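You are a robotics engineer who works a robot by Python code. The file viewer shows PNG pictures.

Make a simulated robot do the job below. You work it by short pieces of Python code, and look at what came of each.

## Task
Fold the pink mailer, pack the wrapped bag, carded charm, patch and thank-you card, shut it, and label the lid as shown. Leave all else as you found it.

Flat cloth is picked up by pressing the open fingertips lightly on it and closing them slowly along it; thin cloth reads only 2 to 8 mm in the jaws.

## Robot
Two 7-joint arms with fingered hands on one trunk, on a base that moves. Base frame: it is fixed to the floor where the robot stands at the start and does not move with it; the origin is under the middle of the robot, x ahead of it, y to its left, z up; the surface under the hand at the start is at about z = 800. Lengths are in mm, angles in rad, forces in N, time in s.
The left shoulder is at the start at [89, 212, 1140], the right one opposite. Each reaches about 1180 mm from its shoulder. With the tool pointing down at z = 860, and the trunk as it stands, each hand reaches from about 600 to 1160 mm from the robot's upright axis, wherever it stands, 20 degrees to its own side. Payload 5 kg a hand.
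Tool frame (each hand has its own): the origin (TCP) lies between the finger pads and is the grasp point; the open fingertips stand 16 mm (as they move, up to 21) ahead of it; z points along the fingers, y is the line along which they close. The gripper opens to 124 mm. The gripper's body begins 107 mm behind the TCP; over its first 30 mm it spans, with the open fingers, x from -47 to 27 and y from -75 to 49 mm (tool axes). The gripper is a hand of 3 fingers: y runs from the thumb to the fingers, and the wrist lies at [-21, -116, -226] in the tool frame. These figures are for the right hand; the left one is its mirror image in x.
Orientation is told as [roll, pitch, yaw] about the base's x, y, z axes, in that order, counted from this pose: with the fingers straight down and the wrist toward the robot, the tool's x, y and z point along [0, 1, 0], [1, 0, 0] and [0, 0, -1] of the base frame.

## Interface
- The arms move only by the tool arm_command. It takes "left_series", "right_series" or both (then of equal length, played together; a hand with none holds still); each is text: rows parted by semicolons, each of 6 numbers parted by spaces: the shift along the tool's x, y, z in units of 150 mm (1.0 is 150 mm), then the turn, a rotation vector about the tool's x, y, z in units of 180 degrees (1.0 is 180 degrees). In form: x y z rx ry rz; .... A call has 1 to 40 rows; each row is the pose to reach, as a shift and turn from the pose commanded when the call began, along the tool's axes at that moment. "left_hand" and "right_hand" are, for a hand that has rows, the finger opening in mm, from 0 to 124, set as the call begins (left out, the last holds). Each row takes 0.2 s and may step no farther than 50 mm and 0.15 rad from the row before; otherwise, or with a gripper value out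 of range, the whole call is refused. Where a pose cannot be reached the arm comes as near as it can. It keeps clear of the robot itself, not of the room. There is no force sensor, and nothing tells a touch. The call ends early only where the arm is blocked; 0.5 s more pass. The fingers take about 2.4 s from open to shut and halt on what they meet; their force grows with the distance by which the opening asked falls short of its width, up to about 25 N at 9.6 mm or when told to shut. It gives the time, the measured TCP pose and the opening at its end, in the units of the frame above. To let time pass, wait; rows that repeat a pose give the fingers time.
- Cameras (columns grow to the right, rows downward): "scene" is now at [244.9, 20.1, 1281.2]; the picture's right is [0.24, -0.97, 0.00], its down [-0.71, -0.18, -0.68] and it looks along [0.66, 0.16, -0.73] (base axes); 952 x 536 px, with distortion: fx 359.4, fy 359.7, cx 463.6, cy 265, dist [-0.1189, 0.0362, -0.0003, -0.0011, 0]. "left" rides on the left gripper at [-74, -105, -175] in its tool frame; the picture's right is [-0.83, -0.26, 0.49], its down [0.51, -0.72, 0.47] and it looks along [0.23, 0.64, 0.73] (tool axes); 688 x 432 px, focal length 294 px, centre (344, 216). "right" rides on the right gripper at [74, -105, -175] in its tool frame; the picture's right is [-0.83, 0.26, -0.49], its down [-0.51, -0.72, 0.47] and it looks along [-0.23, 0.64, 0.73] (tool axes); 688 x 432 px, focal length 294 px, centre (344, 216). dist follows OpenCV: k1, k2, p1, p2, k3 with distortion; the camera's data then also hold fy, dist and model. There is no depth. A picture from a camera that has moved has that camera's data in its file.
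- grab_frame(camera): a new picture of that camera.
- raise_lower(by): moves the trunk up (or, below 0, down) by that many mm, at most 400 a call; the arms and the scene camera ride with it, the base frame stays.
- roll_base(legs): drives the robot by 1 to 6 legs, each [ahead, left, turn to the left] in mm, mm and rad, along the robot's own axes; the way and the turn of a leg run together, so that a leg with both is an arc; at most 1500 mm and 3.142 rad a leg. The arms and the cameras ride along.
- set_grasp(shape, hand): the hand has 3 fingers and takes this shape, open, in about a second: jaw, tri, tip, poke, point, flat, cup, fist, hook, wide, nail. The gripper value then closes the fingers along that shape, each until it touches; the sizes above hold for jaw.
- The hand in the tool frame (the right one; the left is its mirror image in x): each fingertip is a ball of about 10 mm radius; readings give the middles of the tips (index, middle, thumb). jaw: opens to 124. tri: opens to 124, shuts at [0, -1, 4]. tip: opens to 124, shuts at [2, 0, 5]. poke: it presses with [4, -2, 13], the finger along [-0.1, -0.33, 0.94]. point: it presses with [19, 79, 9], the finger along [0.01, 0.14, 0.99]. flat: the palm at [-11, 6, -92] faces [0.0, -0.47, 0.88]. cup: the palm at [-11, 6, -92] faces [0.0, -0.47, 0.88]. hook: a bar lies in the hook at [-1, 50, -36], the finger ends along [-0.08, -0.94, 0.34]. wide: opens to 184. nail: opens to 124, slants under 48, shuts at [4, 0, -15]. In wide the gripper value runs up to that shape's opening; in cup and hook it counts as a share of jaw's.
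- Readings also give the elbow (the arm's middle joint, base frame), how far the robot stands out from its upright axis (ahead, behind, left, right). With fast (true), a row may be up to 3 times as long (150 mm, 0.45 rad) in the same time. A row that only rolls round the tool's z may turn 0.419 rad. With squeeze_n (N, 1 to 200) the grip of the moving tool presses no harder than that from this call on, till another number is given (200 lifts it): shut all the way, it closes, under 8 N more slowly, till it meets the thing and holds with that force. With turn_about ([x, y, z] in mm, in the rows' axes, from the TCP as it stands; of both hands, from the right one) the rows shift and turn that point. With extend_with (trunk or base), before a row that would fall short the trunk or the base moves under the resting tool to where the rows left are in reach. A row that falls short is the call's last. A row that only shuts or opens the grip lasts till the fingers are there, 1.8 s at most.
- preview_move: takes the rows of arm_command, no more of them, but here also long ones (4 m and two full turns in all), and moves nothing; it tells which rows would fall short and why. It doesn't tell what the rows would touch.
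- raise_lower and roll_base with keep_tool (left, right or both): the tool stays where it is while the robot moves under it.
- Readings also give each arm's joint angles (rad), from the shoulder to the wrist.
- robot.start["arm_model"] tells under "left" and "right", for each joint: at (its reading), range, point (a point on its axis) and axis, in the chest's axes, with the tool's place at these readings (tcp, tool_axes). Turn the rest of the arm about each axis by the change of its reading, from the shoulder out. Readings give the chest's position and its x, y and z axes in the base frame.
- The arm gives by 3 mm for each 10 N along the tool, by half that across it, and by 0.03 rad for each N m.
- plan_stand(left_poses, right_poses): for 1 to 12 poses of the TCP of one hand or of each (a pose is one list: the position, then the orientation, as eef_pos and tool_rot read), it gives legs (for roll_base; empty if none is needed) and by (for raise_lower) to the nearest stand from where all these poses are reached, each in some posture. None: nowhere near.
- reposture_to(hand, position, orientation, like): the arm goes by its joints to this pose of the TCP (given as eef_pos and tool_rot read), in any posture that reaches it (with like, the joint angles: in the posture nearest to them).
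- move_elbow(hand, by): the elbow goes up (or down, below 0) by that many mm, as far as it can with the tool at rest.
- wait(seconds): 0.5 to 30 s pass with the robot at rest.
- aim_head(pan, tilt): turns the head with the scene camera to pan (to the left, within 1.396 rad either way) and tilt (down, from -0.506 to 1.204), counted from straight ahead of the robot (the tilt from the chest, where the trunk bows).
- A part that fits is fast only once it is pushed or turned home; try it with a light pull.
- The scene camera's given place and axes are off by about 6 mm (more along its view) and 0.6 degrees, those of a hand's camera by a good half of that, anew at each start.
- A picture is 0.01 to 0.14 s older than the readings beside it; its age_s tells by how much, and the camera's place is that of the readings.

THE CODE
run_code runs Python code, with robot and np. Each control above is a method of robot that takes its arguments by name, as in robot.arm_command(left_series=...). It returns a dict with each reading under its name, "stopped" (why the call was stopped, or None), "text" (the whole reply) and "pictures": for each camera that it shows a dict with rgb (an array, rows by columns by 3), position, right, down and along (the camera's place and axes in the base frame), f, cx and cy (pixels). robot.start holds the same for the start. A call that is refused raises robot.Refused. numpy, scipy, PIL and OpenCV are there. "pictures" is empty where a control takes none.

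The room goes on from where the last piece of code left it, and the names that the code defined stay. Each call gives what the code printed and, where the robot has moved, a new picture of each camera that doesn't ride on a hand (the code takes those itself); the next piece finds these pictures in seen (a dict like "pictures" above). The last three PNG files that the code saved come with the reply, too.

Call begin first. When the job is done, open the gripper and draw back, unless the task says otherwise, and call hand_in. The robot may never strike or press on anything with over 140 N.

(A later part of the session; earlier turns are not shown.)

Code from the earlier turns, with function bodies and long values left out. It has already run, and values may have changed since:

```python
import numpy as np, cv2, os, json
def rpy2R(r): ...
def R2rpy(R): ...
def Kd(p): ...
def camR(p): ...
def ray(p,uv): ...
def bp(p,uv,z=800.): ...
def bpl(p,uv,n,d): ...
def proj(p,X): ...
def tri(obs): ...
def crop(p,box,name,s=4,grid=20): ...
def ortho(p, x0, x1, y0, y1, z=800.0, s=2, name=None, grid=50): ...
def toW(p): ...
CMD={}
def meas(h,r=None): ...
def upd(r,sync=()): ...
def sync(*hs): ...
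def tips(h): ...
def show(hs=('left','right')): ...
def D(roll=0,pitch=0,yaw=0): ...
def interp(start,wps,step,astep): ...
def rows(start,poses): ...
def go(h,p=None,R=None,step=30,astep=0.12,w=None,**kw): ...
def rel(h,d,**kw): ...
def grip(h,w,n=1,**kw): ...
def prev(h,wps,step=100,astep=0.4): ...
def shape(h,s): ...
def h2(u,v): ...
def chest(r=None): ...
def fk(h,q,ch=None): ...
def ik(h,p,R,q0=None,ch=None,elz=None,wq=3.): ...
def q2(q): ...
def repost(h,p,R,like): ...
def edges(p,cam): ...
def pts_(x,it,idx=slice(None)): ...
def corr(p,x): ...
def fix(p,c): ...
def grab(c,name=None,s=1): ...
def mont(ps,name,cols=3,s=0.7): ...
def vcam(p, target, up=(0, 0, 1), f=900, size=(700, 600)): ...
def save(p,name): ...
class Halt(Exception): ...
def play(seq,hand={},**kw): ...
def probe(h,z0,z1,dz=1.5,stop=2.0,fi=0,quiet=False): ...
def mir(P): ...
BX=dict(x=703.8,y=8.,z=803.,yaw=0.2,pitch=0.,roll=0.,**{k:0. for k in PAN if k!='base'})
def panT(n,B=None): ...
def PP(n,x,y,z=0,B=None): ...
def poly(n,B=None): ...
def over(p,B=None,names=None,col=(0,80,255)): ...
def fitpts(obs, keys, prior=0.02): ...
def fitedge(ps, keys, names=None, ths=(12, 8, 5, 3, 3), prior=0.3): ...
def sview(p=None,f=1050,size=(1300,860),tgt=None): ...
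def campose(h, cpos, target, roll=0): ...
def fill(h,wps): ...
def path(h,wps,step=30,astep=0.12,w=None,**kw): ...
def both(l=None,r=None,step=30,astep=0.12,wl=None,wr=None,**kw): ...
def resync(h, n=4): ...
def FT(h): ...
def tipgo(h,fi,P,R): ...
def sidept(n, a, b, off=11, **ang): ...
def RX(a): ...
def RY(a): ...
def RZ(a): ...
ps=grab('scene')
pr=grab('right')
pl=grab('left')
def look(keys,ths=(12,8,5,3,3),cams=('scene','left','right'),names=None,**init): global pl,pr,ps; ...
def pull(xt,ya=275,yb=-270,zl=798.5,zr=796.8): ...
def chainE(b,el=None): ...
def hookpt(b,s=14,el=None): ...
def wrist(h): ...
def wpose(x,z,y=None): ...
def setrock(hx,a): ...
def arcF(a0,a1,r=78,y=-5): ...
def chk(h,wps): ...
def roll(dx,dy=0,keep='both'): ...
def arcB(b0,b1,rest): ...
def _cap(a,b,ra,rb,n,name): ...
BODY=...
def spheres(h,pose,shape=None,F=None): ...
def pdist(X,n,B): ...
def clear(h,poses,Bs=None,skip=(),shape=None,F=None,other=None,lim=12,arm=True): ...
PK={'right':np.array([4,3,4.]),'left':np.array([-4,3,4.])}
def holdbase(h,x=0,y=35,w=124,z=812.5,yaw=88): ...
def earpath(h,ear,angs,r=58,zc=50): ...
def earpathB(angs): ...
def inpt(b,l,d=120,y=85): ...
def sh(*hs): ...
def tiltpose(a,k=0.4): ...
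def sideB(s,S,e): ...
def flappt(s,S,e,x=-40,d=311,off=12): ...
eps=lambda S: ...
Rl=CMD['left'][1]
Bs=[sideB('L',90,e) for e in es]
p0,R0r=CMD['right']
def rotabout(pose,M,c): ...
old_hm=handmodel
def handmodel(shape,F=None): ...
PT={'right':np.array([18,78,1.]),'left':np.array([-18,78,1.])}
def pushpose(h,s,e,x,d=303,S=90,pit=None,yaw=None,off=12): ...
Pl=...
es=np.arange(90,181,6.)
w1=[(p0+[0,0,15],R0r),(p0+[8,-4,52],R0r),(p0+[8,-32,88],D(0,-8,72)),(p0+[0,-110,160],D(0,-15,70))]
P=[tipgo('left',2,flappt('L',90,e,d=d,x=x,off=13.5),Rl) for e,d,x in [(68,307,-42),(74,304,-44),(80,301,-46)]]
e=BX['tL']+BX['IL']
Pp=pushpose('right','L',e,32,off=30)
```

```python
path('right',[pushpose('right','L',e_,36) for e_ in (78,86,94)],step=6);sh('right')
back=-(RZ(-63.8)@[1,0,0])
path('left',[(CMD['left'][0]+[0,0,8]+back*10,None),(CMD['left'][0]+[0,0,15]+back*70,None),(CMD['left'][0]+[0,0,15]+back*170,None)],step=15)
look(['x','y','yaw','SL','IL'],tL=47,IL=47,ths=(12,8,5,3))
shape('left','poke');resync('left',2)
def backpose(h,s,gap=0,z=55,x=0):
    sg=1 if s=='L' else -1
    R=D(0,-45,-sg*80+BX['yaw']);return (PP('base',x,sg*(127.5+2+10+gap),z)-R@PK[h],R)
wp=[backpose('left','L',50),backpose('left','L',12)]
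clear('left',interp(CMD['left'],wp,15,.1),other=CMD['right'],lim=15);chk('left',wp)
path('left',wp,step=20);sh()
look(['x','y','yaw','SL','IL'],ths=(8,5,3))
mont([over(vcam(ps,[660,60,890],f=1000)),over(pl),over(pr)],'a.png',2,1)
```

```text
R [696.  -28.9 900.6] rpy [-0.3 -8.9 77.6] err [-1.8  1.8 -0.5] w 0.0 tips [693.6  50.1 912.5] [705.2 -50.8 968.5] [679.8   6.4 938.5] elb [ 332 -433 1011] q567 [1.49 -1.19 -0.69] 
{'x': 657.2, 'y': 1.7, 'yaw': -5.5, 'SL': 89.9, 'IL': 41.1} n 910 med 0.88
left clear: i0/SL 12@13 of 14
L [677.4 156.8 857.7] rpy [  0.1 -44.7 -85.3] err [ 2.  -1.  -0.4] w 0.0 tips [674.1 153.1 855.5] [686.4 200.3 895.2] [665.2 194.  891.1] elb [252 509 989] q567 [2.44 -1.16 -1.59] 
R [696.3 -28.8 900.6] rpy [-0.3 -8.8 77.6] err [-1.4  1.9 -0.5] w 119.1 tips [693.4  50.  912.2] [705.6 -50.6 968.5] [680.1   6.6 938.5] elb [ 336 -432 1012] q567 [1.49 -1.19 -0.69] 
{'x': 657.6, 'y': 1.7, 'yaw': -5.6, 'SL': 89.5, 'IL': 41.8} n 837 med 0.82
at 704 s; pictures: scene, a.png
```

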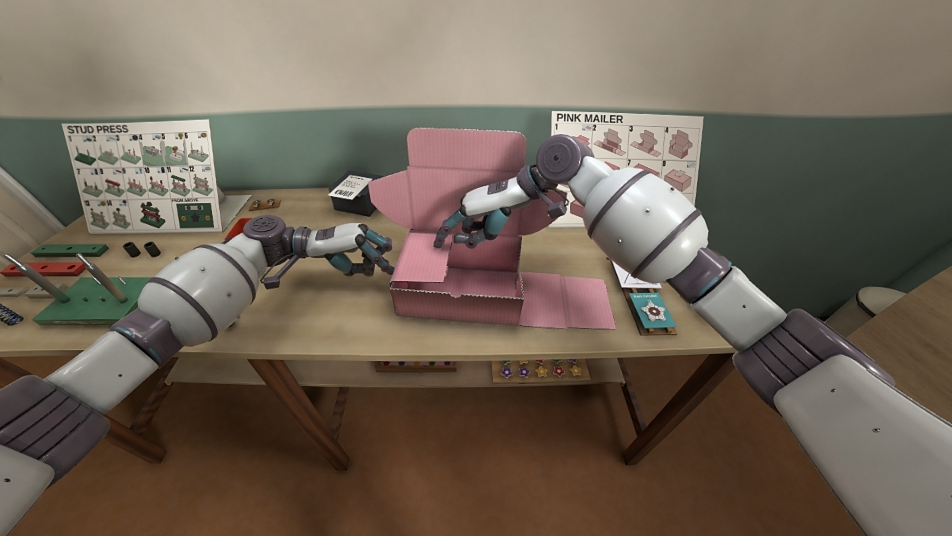

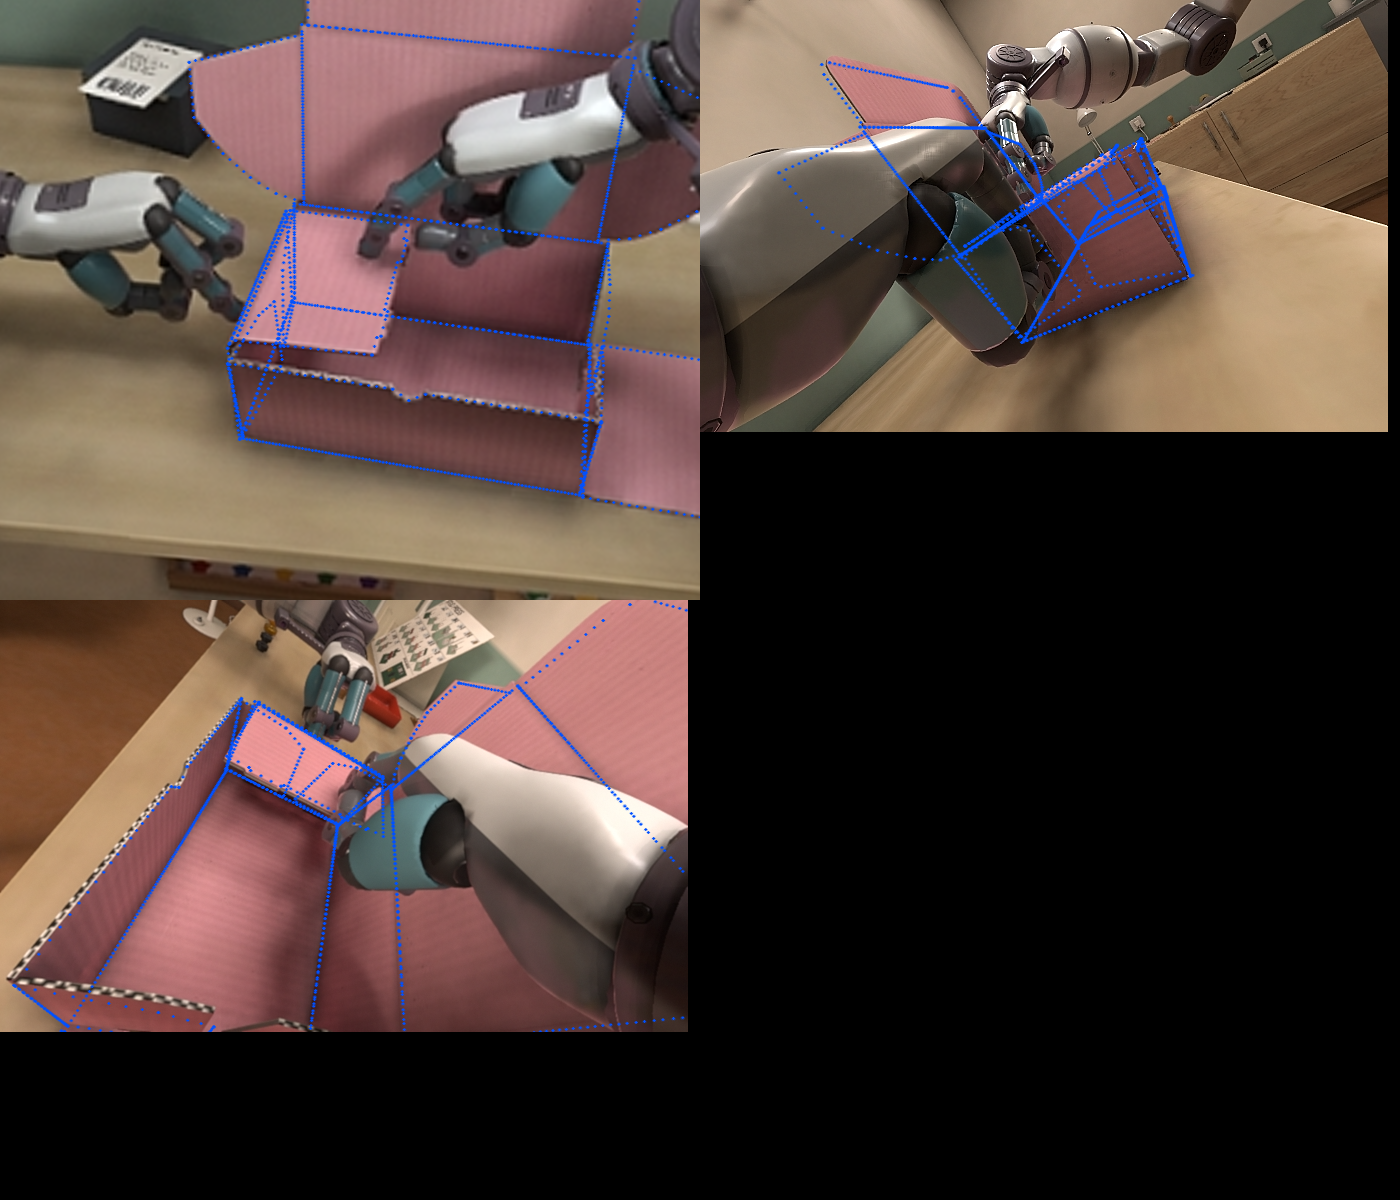

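```python
path('left',[backpose('left','L',0.5,x=14)],step=5)
es=np.arange(98,147,6.)
P=[pushpose('right','L',e_,np.interp(e_,[94,140],[36,14]),off=13) for e_ in es]
clear('right',P,[sideB('L',90,e_) for e_ in es],skip=[('i0','IL')],other=CMD['left'])
path('right',P,step=6);sh()
look(['x','y','yaw','SL','IL','F','B'],tL=72,IL=72,ths=(12,8,5,3))
mont([over(vcam(ps,[660,60,870],f=1200)),over(pl),over(pr),pr],'a.png',2,1)
```

```text
right clear: ok of 9
L [689.8 146.3 857.6] rpy [  0.2 -44.7 -85.3] err [ 1.   1.4 -0.5] w 0.0 tips [685.6 142.1 855. ] [698.7 189.8 895.2] [677.4 183.5 891. ] elb [263 499 984] q567 [2.43 -1.16 -1.58] 
R [680.7  -8.  837.8] rpy [  0.1 -10.4  79.4] err [-1.3  0.8  0.3] w 0.0 tips [676.5  68.8 851.3] [690.7 -31.4 905.1] [663.5  25.7 876.7] elb [ 317 -421  979] q567 [1.49 -1.13 -0.77] 
{'x': 658.2, 'y': 1.4, 'yaw': -5.8, 'SL': 88.5, 'IL': 70.0, 'F': 82.3, 'B': 84.0} n 835 med 0.97
at 709 s; pictures: scene, a.png
```

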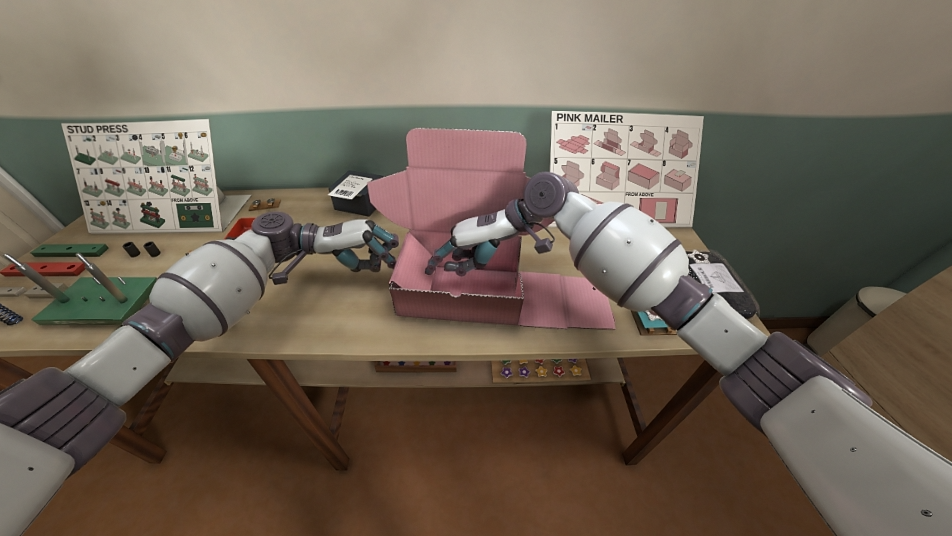

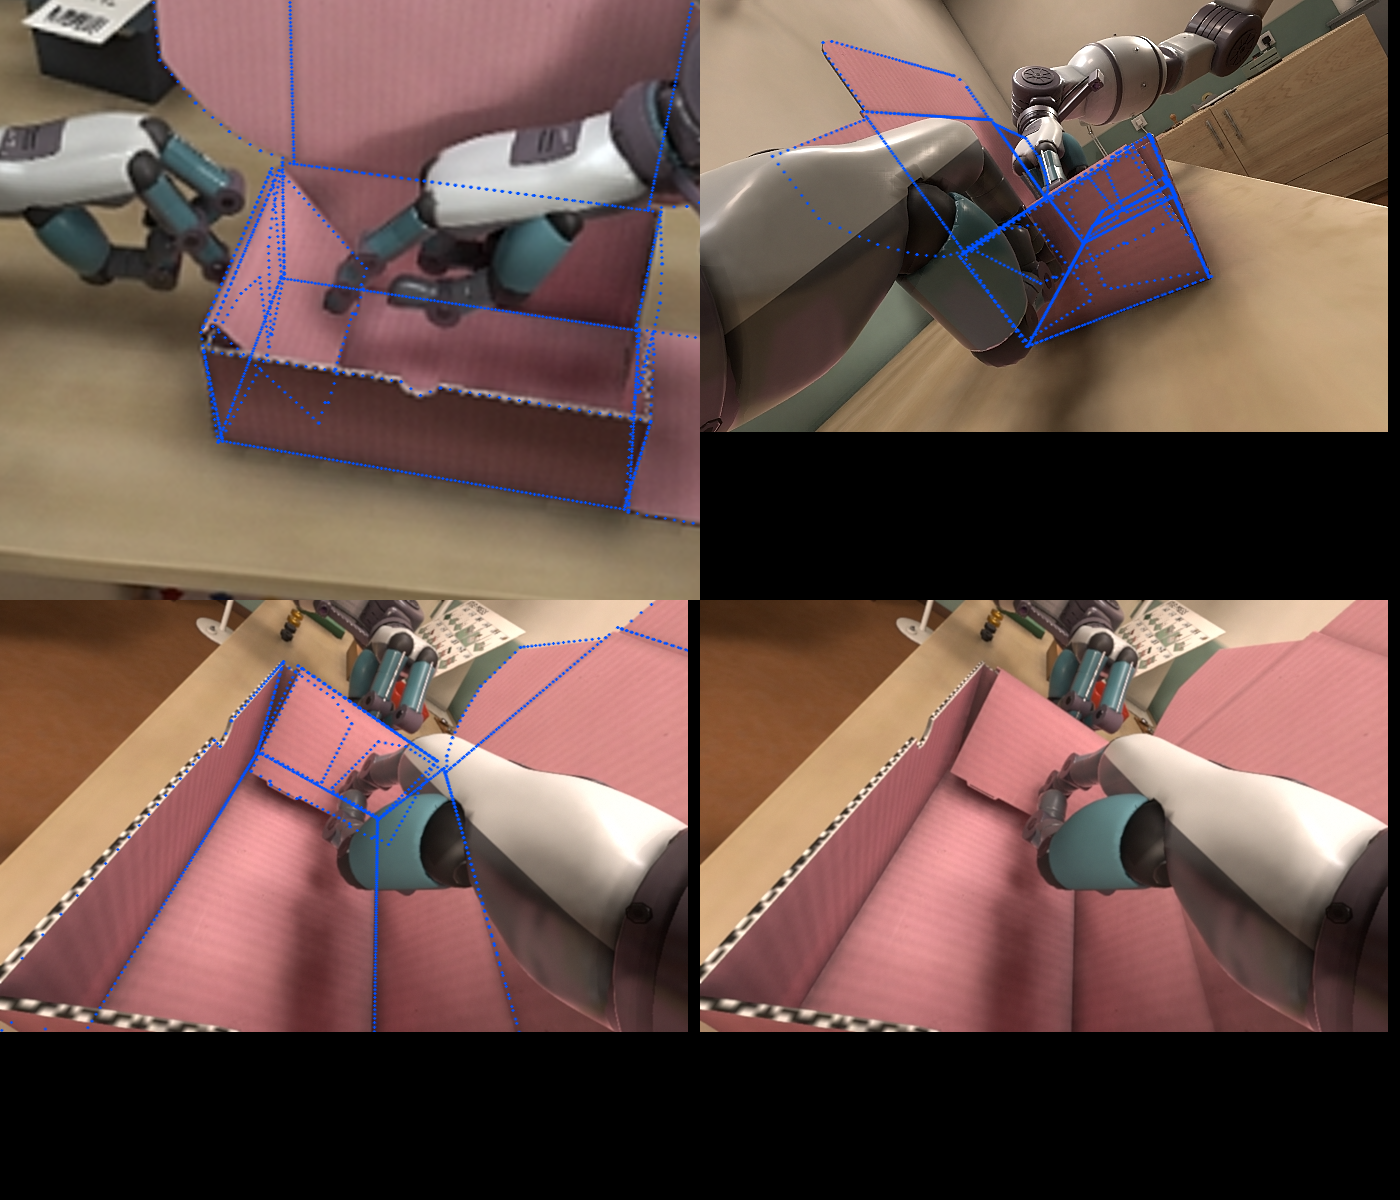

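```python
rel('left',[0,-2,0])
ims=[]
for es in ([152,158,164],[169,174],[178,181]):
    path('right',[pushpose('right','L',e_,14,off=13) for e_ in es],step=4);sh();print(FT('right')[0])
    look(['x','y','yaw','SL','IL','F','B'],tL=es[-1]/2,IL=es[-1]/2-2,ths=(8,5,3))
    ims.append(vcam(pr,PP('base',-30,110,25),f=800,size=(700,500)))
mont(ims+[vcam(ps,[660,60,870],f=1200,size=(700,500))],'a.png',2,1)
```

```text
L [689.  147.1 858.6] rpy [  0.3 -44.6 -85.3] err [0.2 4.2 0.5] w 0.0 tips [684.  144.6 855.6] [697.8 190.5 896.3] [676.2 184.3 891.2] elb [265 499 987] q567 [2.43 -1.16 -1.58] 
R [681.9   6.9 826.4] rpy [ -0.1 -12.3  79.8] err [-2.5 -2.3  4.6] w 119.2 tips [677.8  83.2 839.9] [691.6 -18.6 893. ] [664.2  39.3 866.2] elb [ 316 -407  970] q567 [1.49 -1.09 -0.81] 
[17.6 75.5  2.6]
{'x': 657.8, 'y': 2.7, 'yaw': -5.7, 'SL': 86.4, 'IL': 69.6, 'F': 82.6, 'B': 84.2} n 738 med 0.98
L [689.8 148.3 858.7] rpy [  0.3 -44.6 -85.3] err [1.  5.4 0.6] w 0.0 tips [685.2 146.3 855.3] [698.6 191.7 896.4] [677.4 185.4 889.3] elb [264 497 985] q567 [2.43 -1.17 -1.58] 
R [684.8  17.3 823.8] rpy [ -0.2 -13.4  79.8] err [-0.3 -5.1  8. ] w 119.2 tips [679.4  91.5 840.3] [694.1  -9.4 889.9] [666.8  48.9 864.1] elb [ 317 -405  963] q567 [1.50 -1.08 -0.82] 
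[18.5 73.9  0.6]
{'x': 658.6, 'y': 5.9, 'yaw': -5.1, 'SL': 85.5, 'IL': 75.1, 'F': 82.7, 'B': 84.4} n 731 med 0.8
L [690.  151.5 859.4] rpy [  0.3 -44.3 -85.3] err [1.2 8.6 1.3] w 0.0 tips [685.2 151.7 855.3] [698.8 194.7 897.3] [677.6 188.4 890.2] elb [262 503 986] q567 [2.42 -1.17 -1.58] 
R [686.6  27.8 819.9] rpy [ -0.1 -14.3  80.2] err [ 0.1 -6.7  7. ] w 119.2 tips [680.7 101.9 835.9] [696.   -0.  885.6] [668.4  58.6 860.7] elb [ 322 -395  960] q567 [1.50 -1.07 -0.84] 
[18.5 73.7  2.3]
{'x': 662.9, 'y': 9.4, 'yaw': -3.7, 'SL': 85.0, 'IL': 79.6, 'F': 82.9, 'B': 84.6} n 776 med 0.74
at 714 s; pictures: scene, a.png
```

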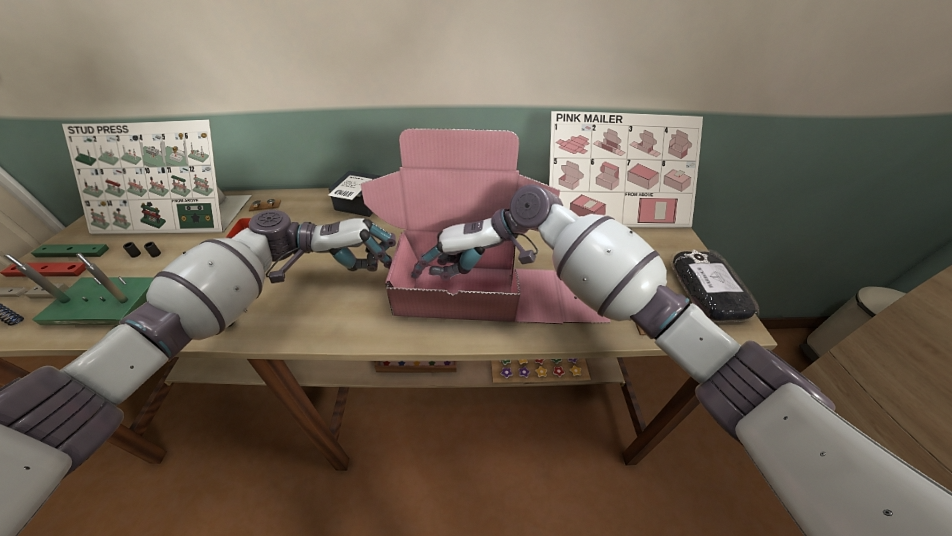

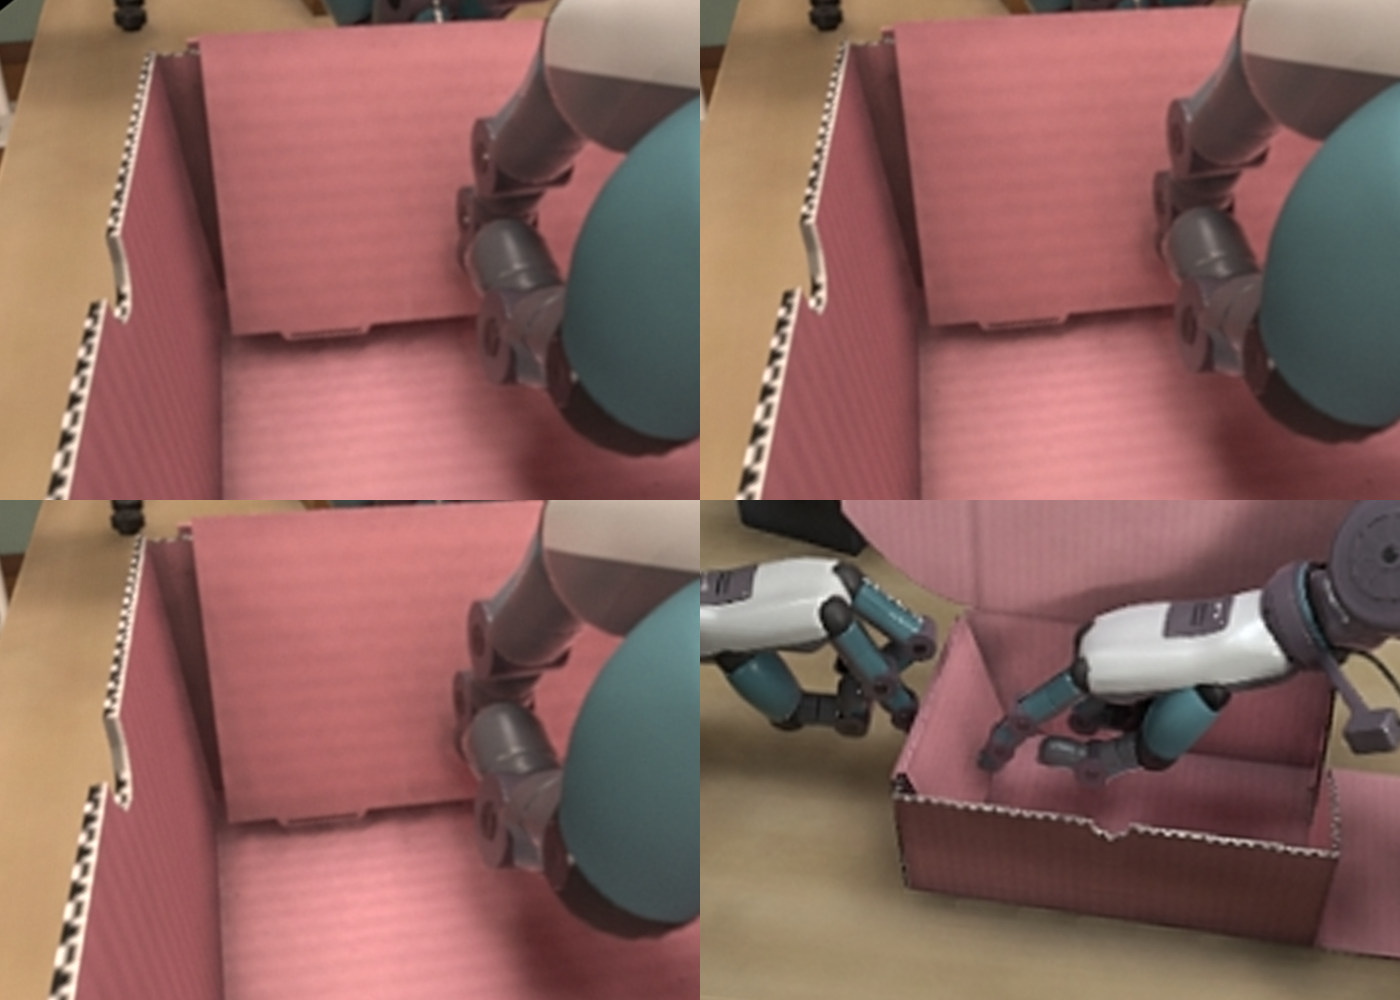

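```python
c=PP('base',-79,127,92)
mont([vcam(pl,c,f=1500),vcam(pr,c,f=2000),vcam(ps,PP('base',0,127,92),f=3000),over(vcam(pr,PP('base',-30,110,45),f=1000))],'a.png',2,1)
```

```text
at 714 s; pictures: a.png
```

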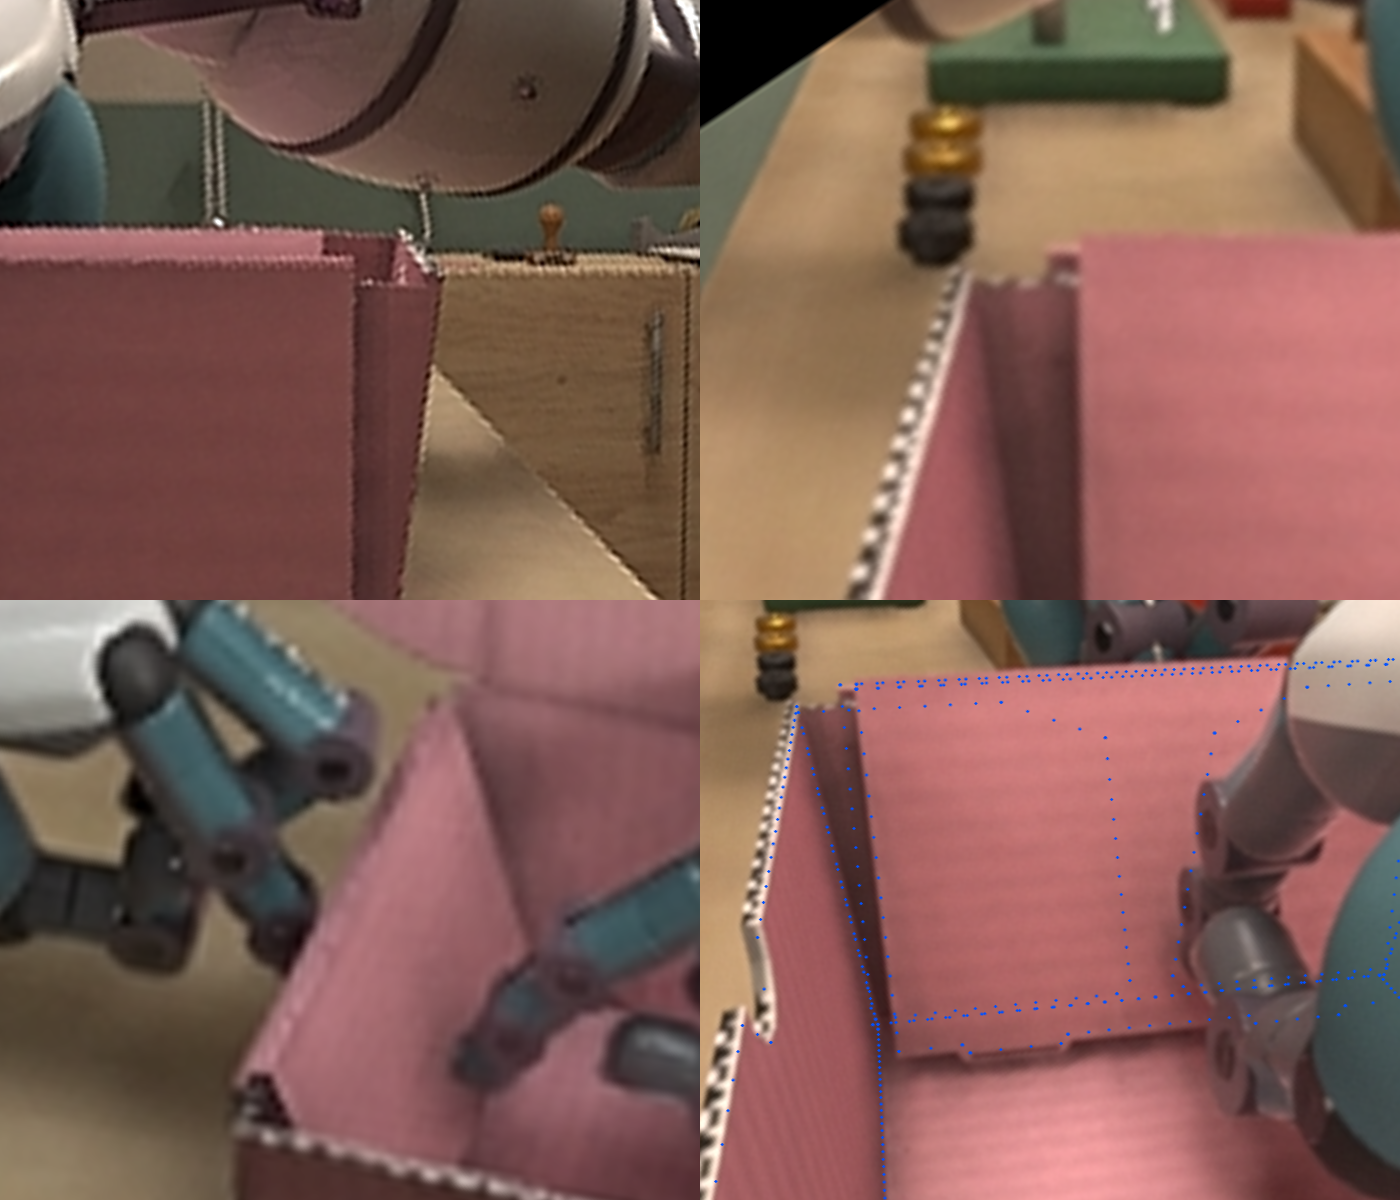

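```python
BX.update(y=8,x=662,yaw=-4)
both([backpose('left','L',3,x=14)],[pushpose('right','L',e_,14,off=13) for e_ in (168,162,156,150,144,138)],step=4);sh()
look(['x','y','yaw','SL','tL','IL','F','B'],SL=89,tL=60,IL=76,ths=(12,8,5,3))
c=PP('base',-79,127,92)
mont([vcam(pl,c,f=1500),vcam(pr,c,f=2000),vcam(ps,PP('base',0,127,92),f=3000),over(vcam(pr,PP('base',-30,110,45),f=1000))],'a.png',2,1)
print(pl['position'],c)
```

```text
L [690.3 154.6 857.7] rpy [  0.2 -45.  -84.3] err [ 0.9  0.  -0.4] w 0.0 tips [686.6 151.1 855.4] [698.4 198.3 895.1] [677.5 192.8 890.5] elb [260 503 985] q567 [2.43 -1.15 -1.58] 
R [684.8  -6.2 848.3] rpy [-0.1 -9.7 81.1] err [-1.3  2.3  2.1] w 119.2 tips [677.7  71.9 862. ] [695.6 -28.5 915.9] [666.6  27.5 886.7] elb [ 326 -414  988] q567 [1.50 -1.16 -0.79] 
{'x': 666.1, 'y': 3.1, 'yaw': -4.1, 'SL': 87.2, 'tL': 34.0, 'IL': 101.9, 'F': 83.1, 'B': 85.0} n 775 med 0.75
[598.6 340.6 904.1] [596.4 135.5 894.4]
at 719 s; pictures: scene, a.png
```

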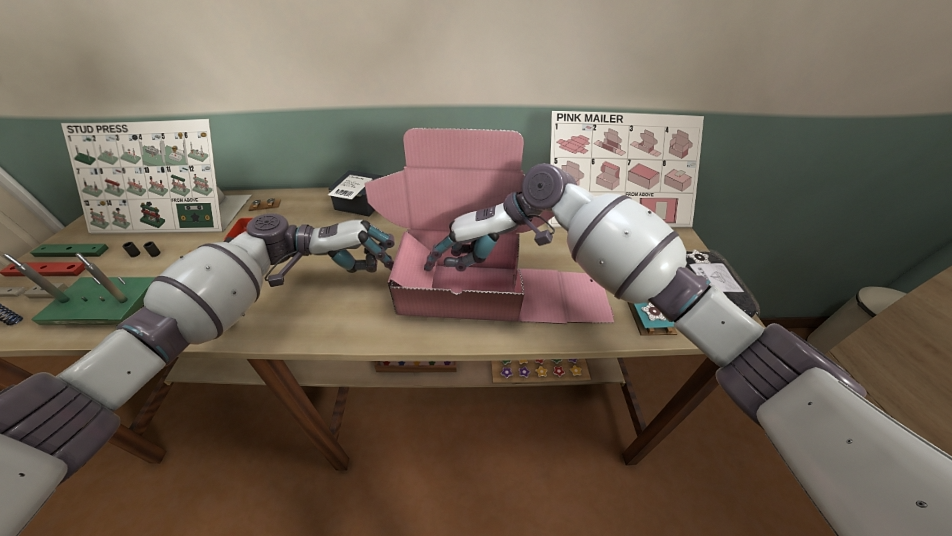

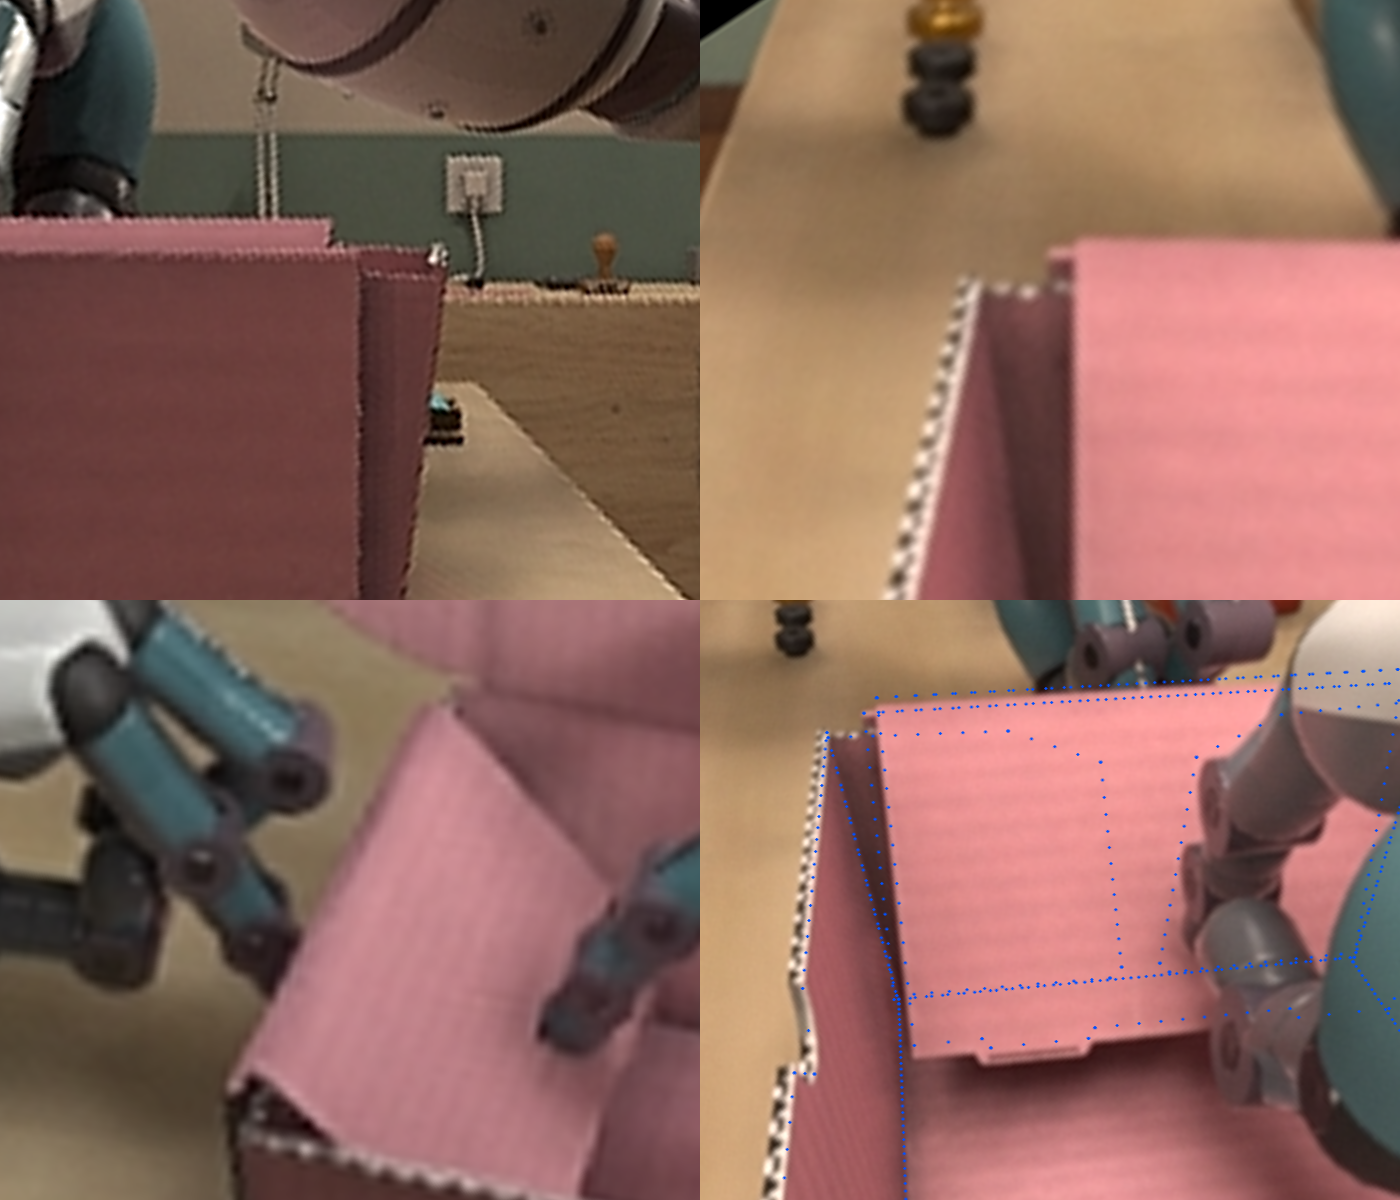

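```python
Rt=D(0,-30,-80+BX['yaw'])
def toppose(y,z,x=14,h='left',R=None): R=Rt if R is None else R; return (PP('base',x,y,z)-R@PK[h],R)
ridge=PP('IL',14,231.5);yr=(RZ(-BX['yaw'])@(ridge-PP('base',0,0)));print(yr)
path('left',[backpose('left','L',14,x=14),toppose(160,115),toppose(yr[1]+1,122)],step=12);resync('left',3)
for z in (114,112,110,108,106,104):
    path('left',[toppose(yr[1]+1,z)],step=3);sh('left')
look(['x','y','yaw','SL','tL','IL','F','B'],ths=(8,5,3));sh('right')
c=PP('base',-79,127,92)
mont([vcam(pl,c,f=1500),vcam(pr,c,f=2000),vcam(ps,PP('base',0,127,92),f=3000),over(vcam(pr,PP('base',-30,110,45),f=1000))],'a.png',2,1)
```

```text
[ 14.  129.  102.8]
L [694.7 137.6 915.1] rpy [ -0.2 -30.  -83.8] err [ 1.8  0.8 -3.3] w 0.0 tips [689.9 133.9 912.4] [704.  170.4 962.2] [683.1 166.  957. ] elb [ 286  525 1049] q567 [2.22 -1.06 -1.28] 
L [693.1 138.  914.8] rpy [ -0.1 -30.  -83.8] err [ 0.2  1.2 -1.6] w 0.0 tips [688.3 134.3 912. ] [702.4 170.8 961.9] [681.4 166.4 956.7] elb [ 284  524 1050] q567 [2.22 -1.06 -1.28] 
L [693.  138.7 913.7] rpy [ -0.1 -30.  -83.8] err [ 0.1  1.9 -0.7] w 0.0 tips [688.2 134.9 910.9] [702.3 171.4 960.8] [681.3 167.1 955.6] elb [ 284  524 1050] q567 [2.22 -1.06 -1.28] 
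L [693.4 138.4 913.3] rpy [ -0.2 -30.1 -83.9] err [0.5 1.6 0.9] w 0.0 tips [689.8 135.1 910.8] [702.7 171.2 960.3] [681.7 166.9 955.1] elb [ 285  524 1047] q567 [2.22 -1.06 -1.28] 
L [693.7 138.5 912.7] rpy [ -0.1 -30.2 -83.9] err [0.8 1.7 2.3] w 0.0 tips [689.9 132.1 909.2] [702.9 171.4 959.7] [682.  167.  954.5] elb [ 284  525 1049] q567 [2.22 -1.06 -1.29] 
L [692.  138.4 912.9] rpy [  0.3 -30.  -84.6] err [-0.9  1.6  4.5] w 0.0 tips [688.5 134.7 910.2] [701.3 171.1 960.1] [680.3 166.9 954.7] elb [ 284  521 1050] q567 [2.22 -1.07 -1.29] 
{'x': 665.9, 'y': 2.9, 'yaw': -4.1, 'SL': 87.9, 'tL': 61.9, 'IL': 75.7, 'F': 83.2, 'B': 84.9} n 875 med 0.77
R [685.1  -5.9 846.8] rpy [-0.1 -9.6 81.2] err [-1.1  2.6  0.6] w 119.2 tips [677.7  72.3 860.4] [695.8 -28.1 914.4] [666.8  27.8 885.2] elb [ 326 -414  988] q567 [1.50 -1.16 -0.79]
at 726 s; pictures: scene, a.png
```

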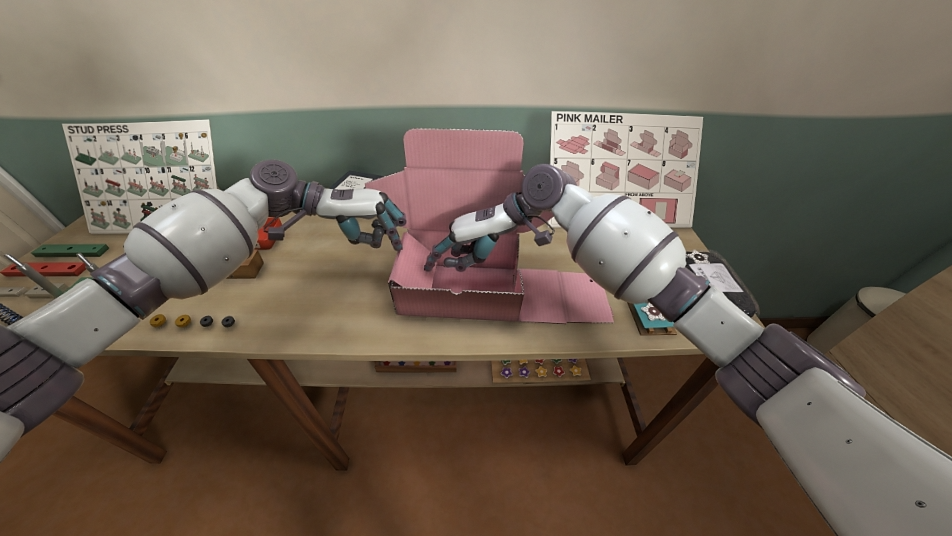

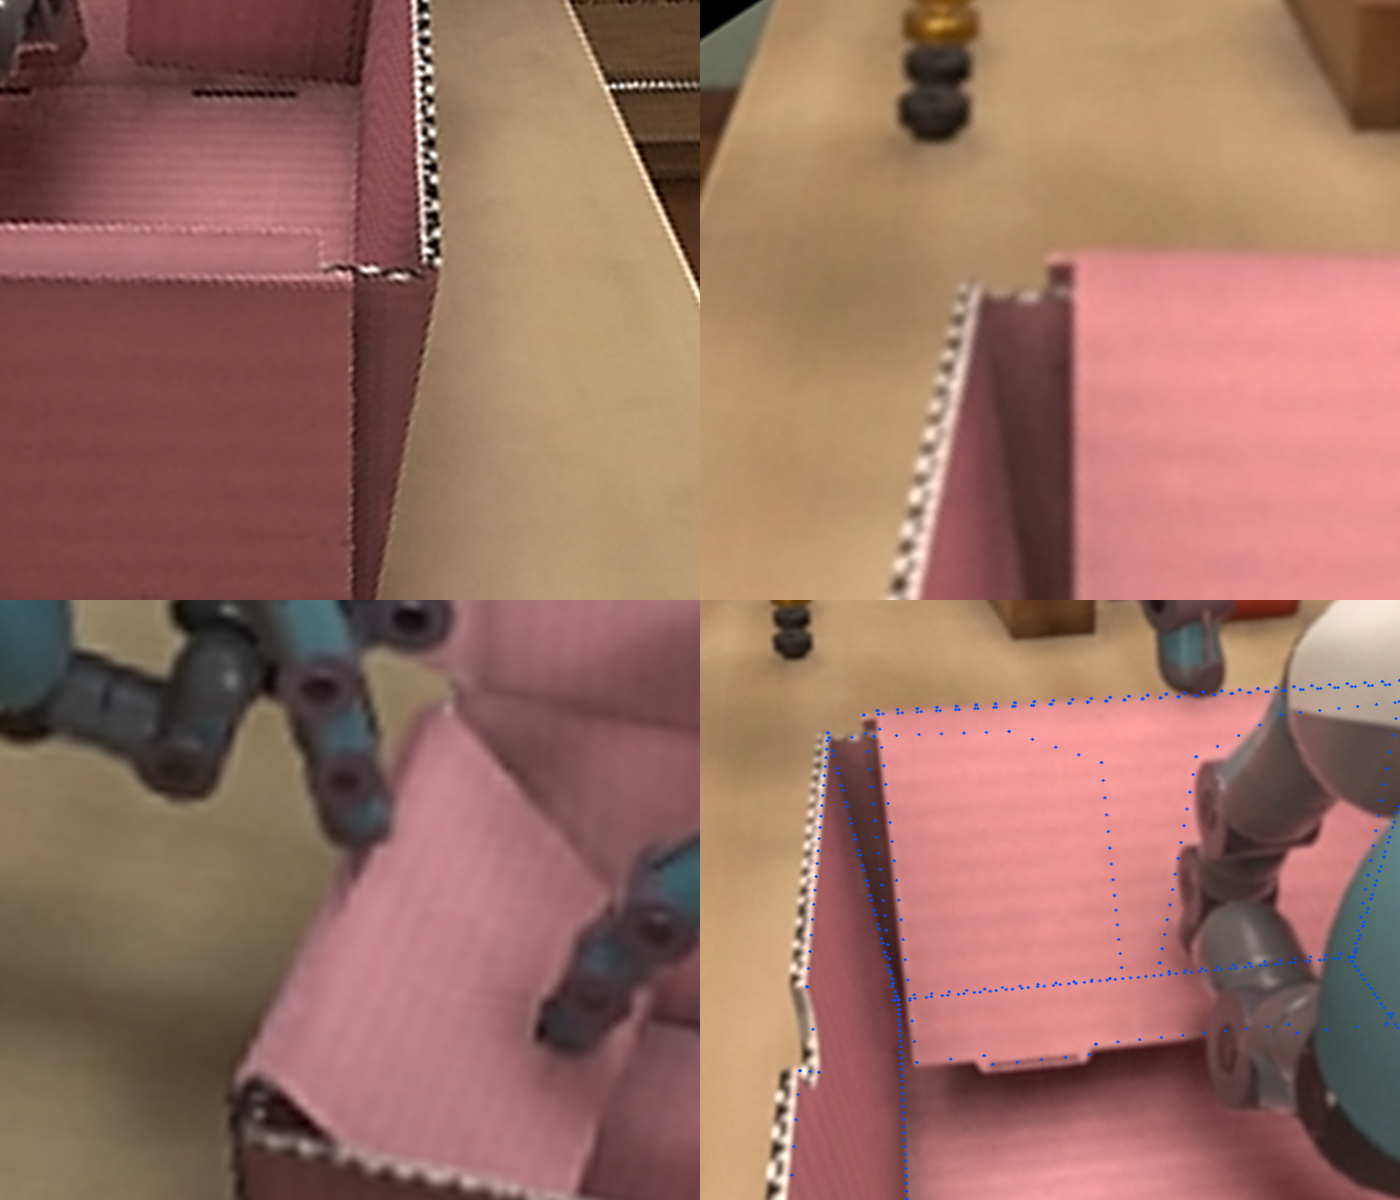

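```python
import inspect
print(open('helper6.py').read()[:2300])
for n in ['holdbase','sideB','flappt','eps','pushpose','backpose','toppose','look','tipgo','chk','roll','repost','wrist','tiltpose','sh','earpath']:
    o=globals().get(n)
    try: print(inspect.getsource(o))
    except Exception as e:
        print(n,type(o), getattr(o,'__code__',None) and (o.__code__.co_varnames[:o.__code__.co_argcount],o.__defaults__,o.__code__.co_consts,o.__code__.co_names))
print(BX);print(PK,PT)
ps=grab('scene');pl=grab('left','l.png',1.5);pr=grab('right','r.png',1.5);save(sview(ps),'s.png');sh()
```

```text
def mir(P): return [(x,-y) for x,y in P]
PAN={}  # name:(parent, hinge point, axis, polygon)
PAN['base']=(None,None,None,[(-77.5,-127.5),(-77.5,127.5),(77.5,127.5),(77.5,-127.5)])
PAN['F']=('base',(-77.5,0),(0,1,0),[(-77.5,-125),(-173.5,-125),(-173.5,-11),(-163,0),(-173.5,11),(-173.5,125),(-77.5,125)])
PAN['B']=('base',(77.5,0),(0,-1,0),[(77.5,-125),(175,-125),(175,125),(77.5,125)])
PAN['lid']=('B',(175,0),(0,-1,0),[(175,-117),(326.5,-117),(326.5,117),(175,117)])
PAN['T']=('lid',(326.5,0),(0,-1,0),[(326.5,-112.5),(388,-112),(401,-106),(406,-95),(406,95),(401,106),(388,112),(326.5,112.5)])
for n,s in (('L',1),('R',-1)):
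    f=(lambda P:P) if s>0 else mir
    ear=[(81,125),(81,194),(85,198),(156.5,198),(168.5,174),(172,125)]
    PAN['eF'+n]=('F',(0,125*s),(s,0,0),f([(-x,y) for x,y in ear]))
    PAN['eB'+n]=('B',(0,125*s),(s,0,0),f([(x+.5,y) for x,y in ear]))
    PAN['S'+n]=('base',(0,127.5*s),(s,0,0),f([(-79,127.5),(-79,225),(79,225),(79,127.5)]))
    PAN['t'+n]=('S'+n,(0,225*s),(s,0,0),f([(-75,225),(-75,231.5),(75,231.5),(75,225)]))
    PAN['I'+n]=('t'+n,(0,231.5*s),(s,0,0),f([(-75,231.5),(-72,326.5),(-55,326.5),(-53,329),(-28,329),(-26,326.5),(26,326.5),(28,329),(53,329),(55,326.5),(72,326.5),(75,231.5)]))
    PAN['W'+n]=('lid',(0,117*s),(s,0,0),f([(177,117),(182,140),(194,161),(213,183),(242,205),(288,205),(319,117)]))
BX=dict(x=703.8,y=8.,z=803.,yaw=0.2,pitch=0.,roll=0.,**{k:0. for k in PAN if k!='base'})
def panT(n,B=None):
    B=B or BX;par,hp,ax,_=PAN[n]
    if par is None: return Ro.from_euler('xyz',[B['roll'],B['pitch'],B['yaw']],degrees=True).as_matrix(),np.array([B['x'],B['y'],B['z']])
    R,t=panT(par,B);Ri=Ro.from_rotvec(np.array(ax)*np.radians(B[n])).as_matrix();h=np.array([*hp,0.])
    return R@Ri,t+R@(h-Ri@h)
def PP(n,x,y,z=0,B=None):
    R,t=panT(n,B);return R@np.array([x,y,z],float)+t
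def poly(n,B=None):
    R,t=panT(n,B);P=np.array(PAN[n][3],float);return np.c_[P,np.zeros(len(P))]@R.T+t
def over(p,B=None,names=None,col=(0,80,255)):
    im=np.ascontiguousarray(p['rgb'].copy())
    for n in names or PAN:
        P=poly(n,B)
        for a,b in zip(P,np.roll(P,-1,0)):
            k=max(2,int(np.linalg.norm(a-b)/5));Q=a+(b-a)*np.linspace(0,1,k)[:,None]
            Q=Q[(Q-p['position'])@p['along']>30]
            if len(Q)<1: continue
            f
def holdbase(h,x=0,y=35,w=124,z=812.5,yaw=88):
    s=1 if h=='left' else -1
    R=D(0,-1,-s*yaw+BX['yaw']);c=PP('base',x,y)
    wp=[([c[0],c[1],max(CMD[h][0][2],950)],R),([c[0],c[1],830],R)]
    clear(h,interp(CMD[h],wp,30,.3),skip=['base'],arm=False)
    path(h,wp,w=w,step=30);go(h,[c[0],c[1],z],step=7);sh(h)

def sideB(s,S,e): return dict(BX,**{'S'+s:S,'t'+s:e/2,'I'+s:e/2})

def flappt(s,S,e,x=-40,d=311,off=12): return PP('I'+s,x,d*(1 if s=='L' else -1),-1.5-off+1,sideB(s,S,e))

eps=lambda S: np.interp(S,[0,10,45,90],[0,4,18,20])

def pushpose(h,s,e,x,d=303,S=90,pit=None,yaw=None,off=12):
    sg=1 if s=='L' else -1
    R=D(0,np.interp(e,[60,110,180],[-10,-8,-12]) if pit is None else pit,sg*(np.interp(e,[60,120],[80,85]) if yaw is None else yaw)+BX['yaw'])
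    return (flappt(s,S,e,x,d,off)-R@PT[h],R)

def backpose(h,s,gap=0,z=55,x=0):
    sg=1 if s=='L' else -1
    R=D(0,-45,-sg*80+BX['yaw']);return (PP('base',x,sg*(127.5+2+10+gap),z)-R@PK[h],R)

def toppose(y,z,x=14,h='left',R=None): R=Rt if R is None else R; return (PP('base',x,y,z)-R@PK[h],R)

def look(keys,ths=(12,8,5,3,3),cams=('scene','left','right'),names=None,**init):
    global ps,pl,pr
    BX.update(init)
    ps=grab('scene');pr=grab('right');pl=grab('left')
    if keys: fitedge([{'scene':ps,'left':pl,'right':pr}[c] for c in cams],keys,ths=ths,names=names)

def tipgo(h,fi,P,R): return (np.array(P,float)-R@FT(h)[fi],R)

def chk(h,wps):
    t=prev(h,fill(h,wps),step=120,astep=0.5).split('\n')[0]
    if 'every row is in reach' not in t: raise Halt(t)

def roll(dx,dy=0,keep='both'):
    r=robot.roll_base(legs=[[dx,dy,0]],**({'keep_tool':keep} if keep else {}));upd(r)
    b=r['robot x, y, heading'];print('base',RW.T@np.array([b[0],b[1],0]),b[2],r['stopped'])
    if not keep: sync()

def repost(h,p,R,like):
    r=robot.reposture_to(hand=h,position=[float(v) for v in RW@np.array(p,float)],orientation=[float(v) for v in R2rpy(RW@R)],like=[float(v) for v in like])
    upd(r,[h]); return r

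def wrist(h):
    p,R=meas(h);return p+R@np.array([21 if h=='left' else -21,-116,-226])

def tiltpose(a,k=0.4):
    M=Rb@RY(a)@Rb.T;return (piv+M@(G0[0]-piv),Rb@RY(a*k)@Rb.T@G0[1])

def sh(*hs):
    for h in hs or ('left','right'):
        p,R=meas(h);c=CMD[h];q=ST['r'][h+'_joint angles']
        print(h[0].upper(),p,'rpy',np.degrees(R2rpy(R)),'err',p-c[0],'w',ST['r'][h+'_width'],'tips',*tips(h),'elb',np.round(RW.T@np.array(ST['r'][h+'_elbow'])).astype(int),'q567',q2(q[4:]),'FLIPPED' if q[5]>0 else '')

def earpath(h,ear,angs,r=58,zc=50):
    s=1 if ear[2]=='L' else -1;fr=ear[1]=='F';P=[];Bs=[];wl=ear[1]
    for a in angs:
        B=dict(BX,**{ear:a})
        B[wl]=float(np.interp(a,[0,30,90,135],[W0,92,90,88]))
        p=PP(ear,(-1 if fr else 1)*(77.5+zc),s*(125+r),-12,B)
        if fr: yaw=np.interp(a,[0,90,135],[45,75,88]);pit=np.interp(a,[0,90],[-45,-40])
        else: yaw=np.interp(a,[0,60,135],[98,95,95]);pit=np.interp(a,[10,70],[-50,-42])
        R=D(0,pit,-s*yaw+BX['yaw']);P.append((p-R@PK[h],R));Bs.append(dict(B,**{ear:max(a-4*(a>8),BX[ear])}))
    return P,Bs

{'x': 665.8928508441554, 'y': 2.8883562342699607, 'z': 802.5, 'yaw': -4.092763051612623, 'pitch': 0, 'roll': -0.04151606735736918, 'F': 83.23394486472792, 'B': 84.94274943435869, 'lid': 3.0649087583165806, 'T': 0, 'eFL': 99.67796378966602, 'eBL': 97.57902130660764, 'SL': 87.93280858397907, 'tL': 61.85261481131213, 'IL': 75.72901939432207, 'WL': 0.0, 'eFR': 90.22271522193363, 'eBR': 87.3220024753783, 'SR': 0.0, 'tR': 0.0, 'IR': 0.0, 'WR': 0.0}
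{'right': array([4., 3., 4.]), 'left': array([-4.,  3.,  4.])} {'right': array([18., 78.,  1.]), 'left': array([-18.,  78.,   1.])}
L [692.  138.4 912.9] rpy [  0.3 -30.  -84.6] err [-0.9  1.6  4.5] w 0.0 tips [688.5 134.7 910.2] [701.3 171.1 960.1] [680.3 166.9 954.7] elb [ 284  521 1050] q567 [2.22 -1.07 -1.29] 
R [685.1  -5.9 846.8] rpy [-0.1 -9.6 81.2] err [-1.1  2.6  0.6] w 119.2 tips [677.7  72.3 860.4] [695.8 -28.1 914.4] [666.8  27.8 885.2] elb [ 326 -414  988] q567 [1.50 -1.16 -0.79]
at 726 s; pictures: l.png, r.png, s.png
```

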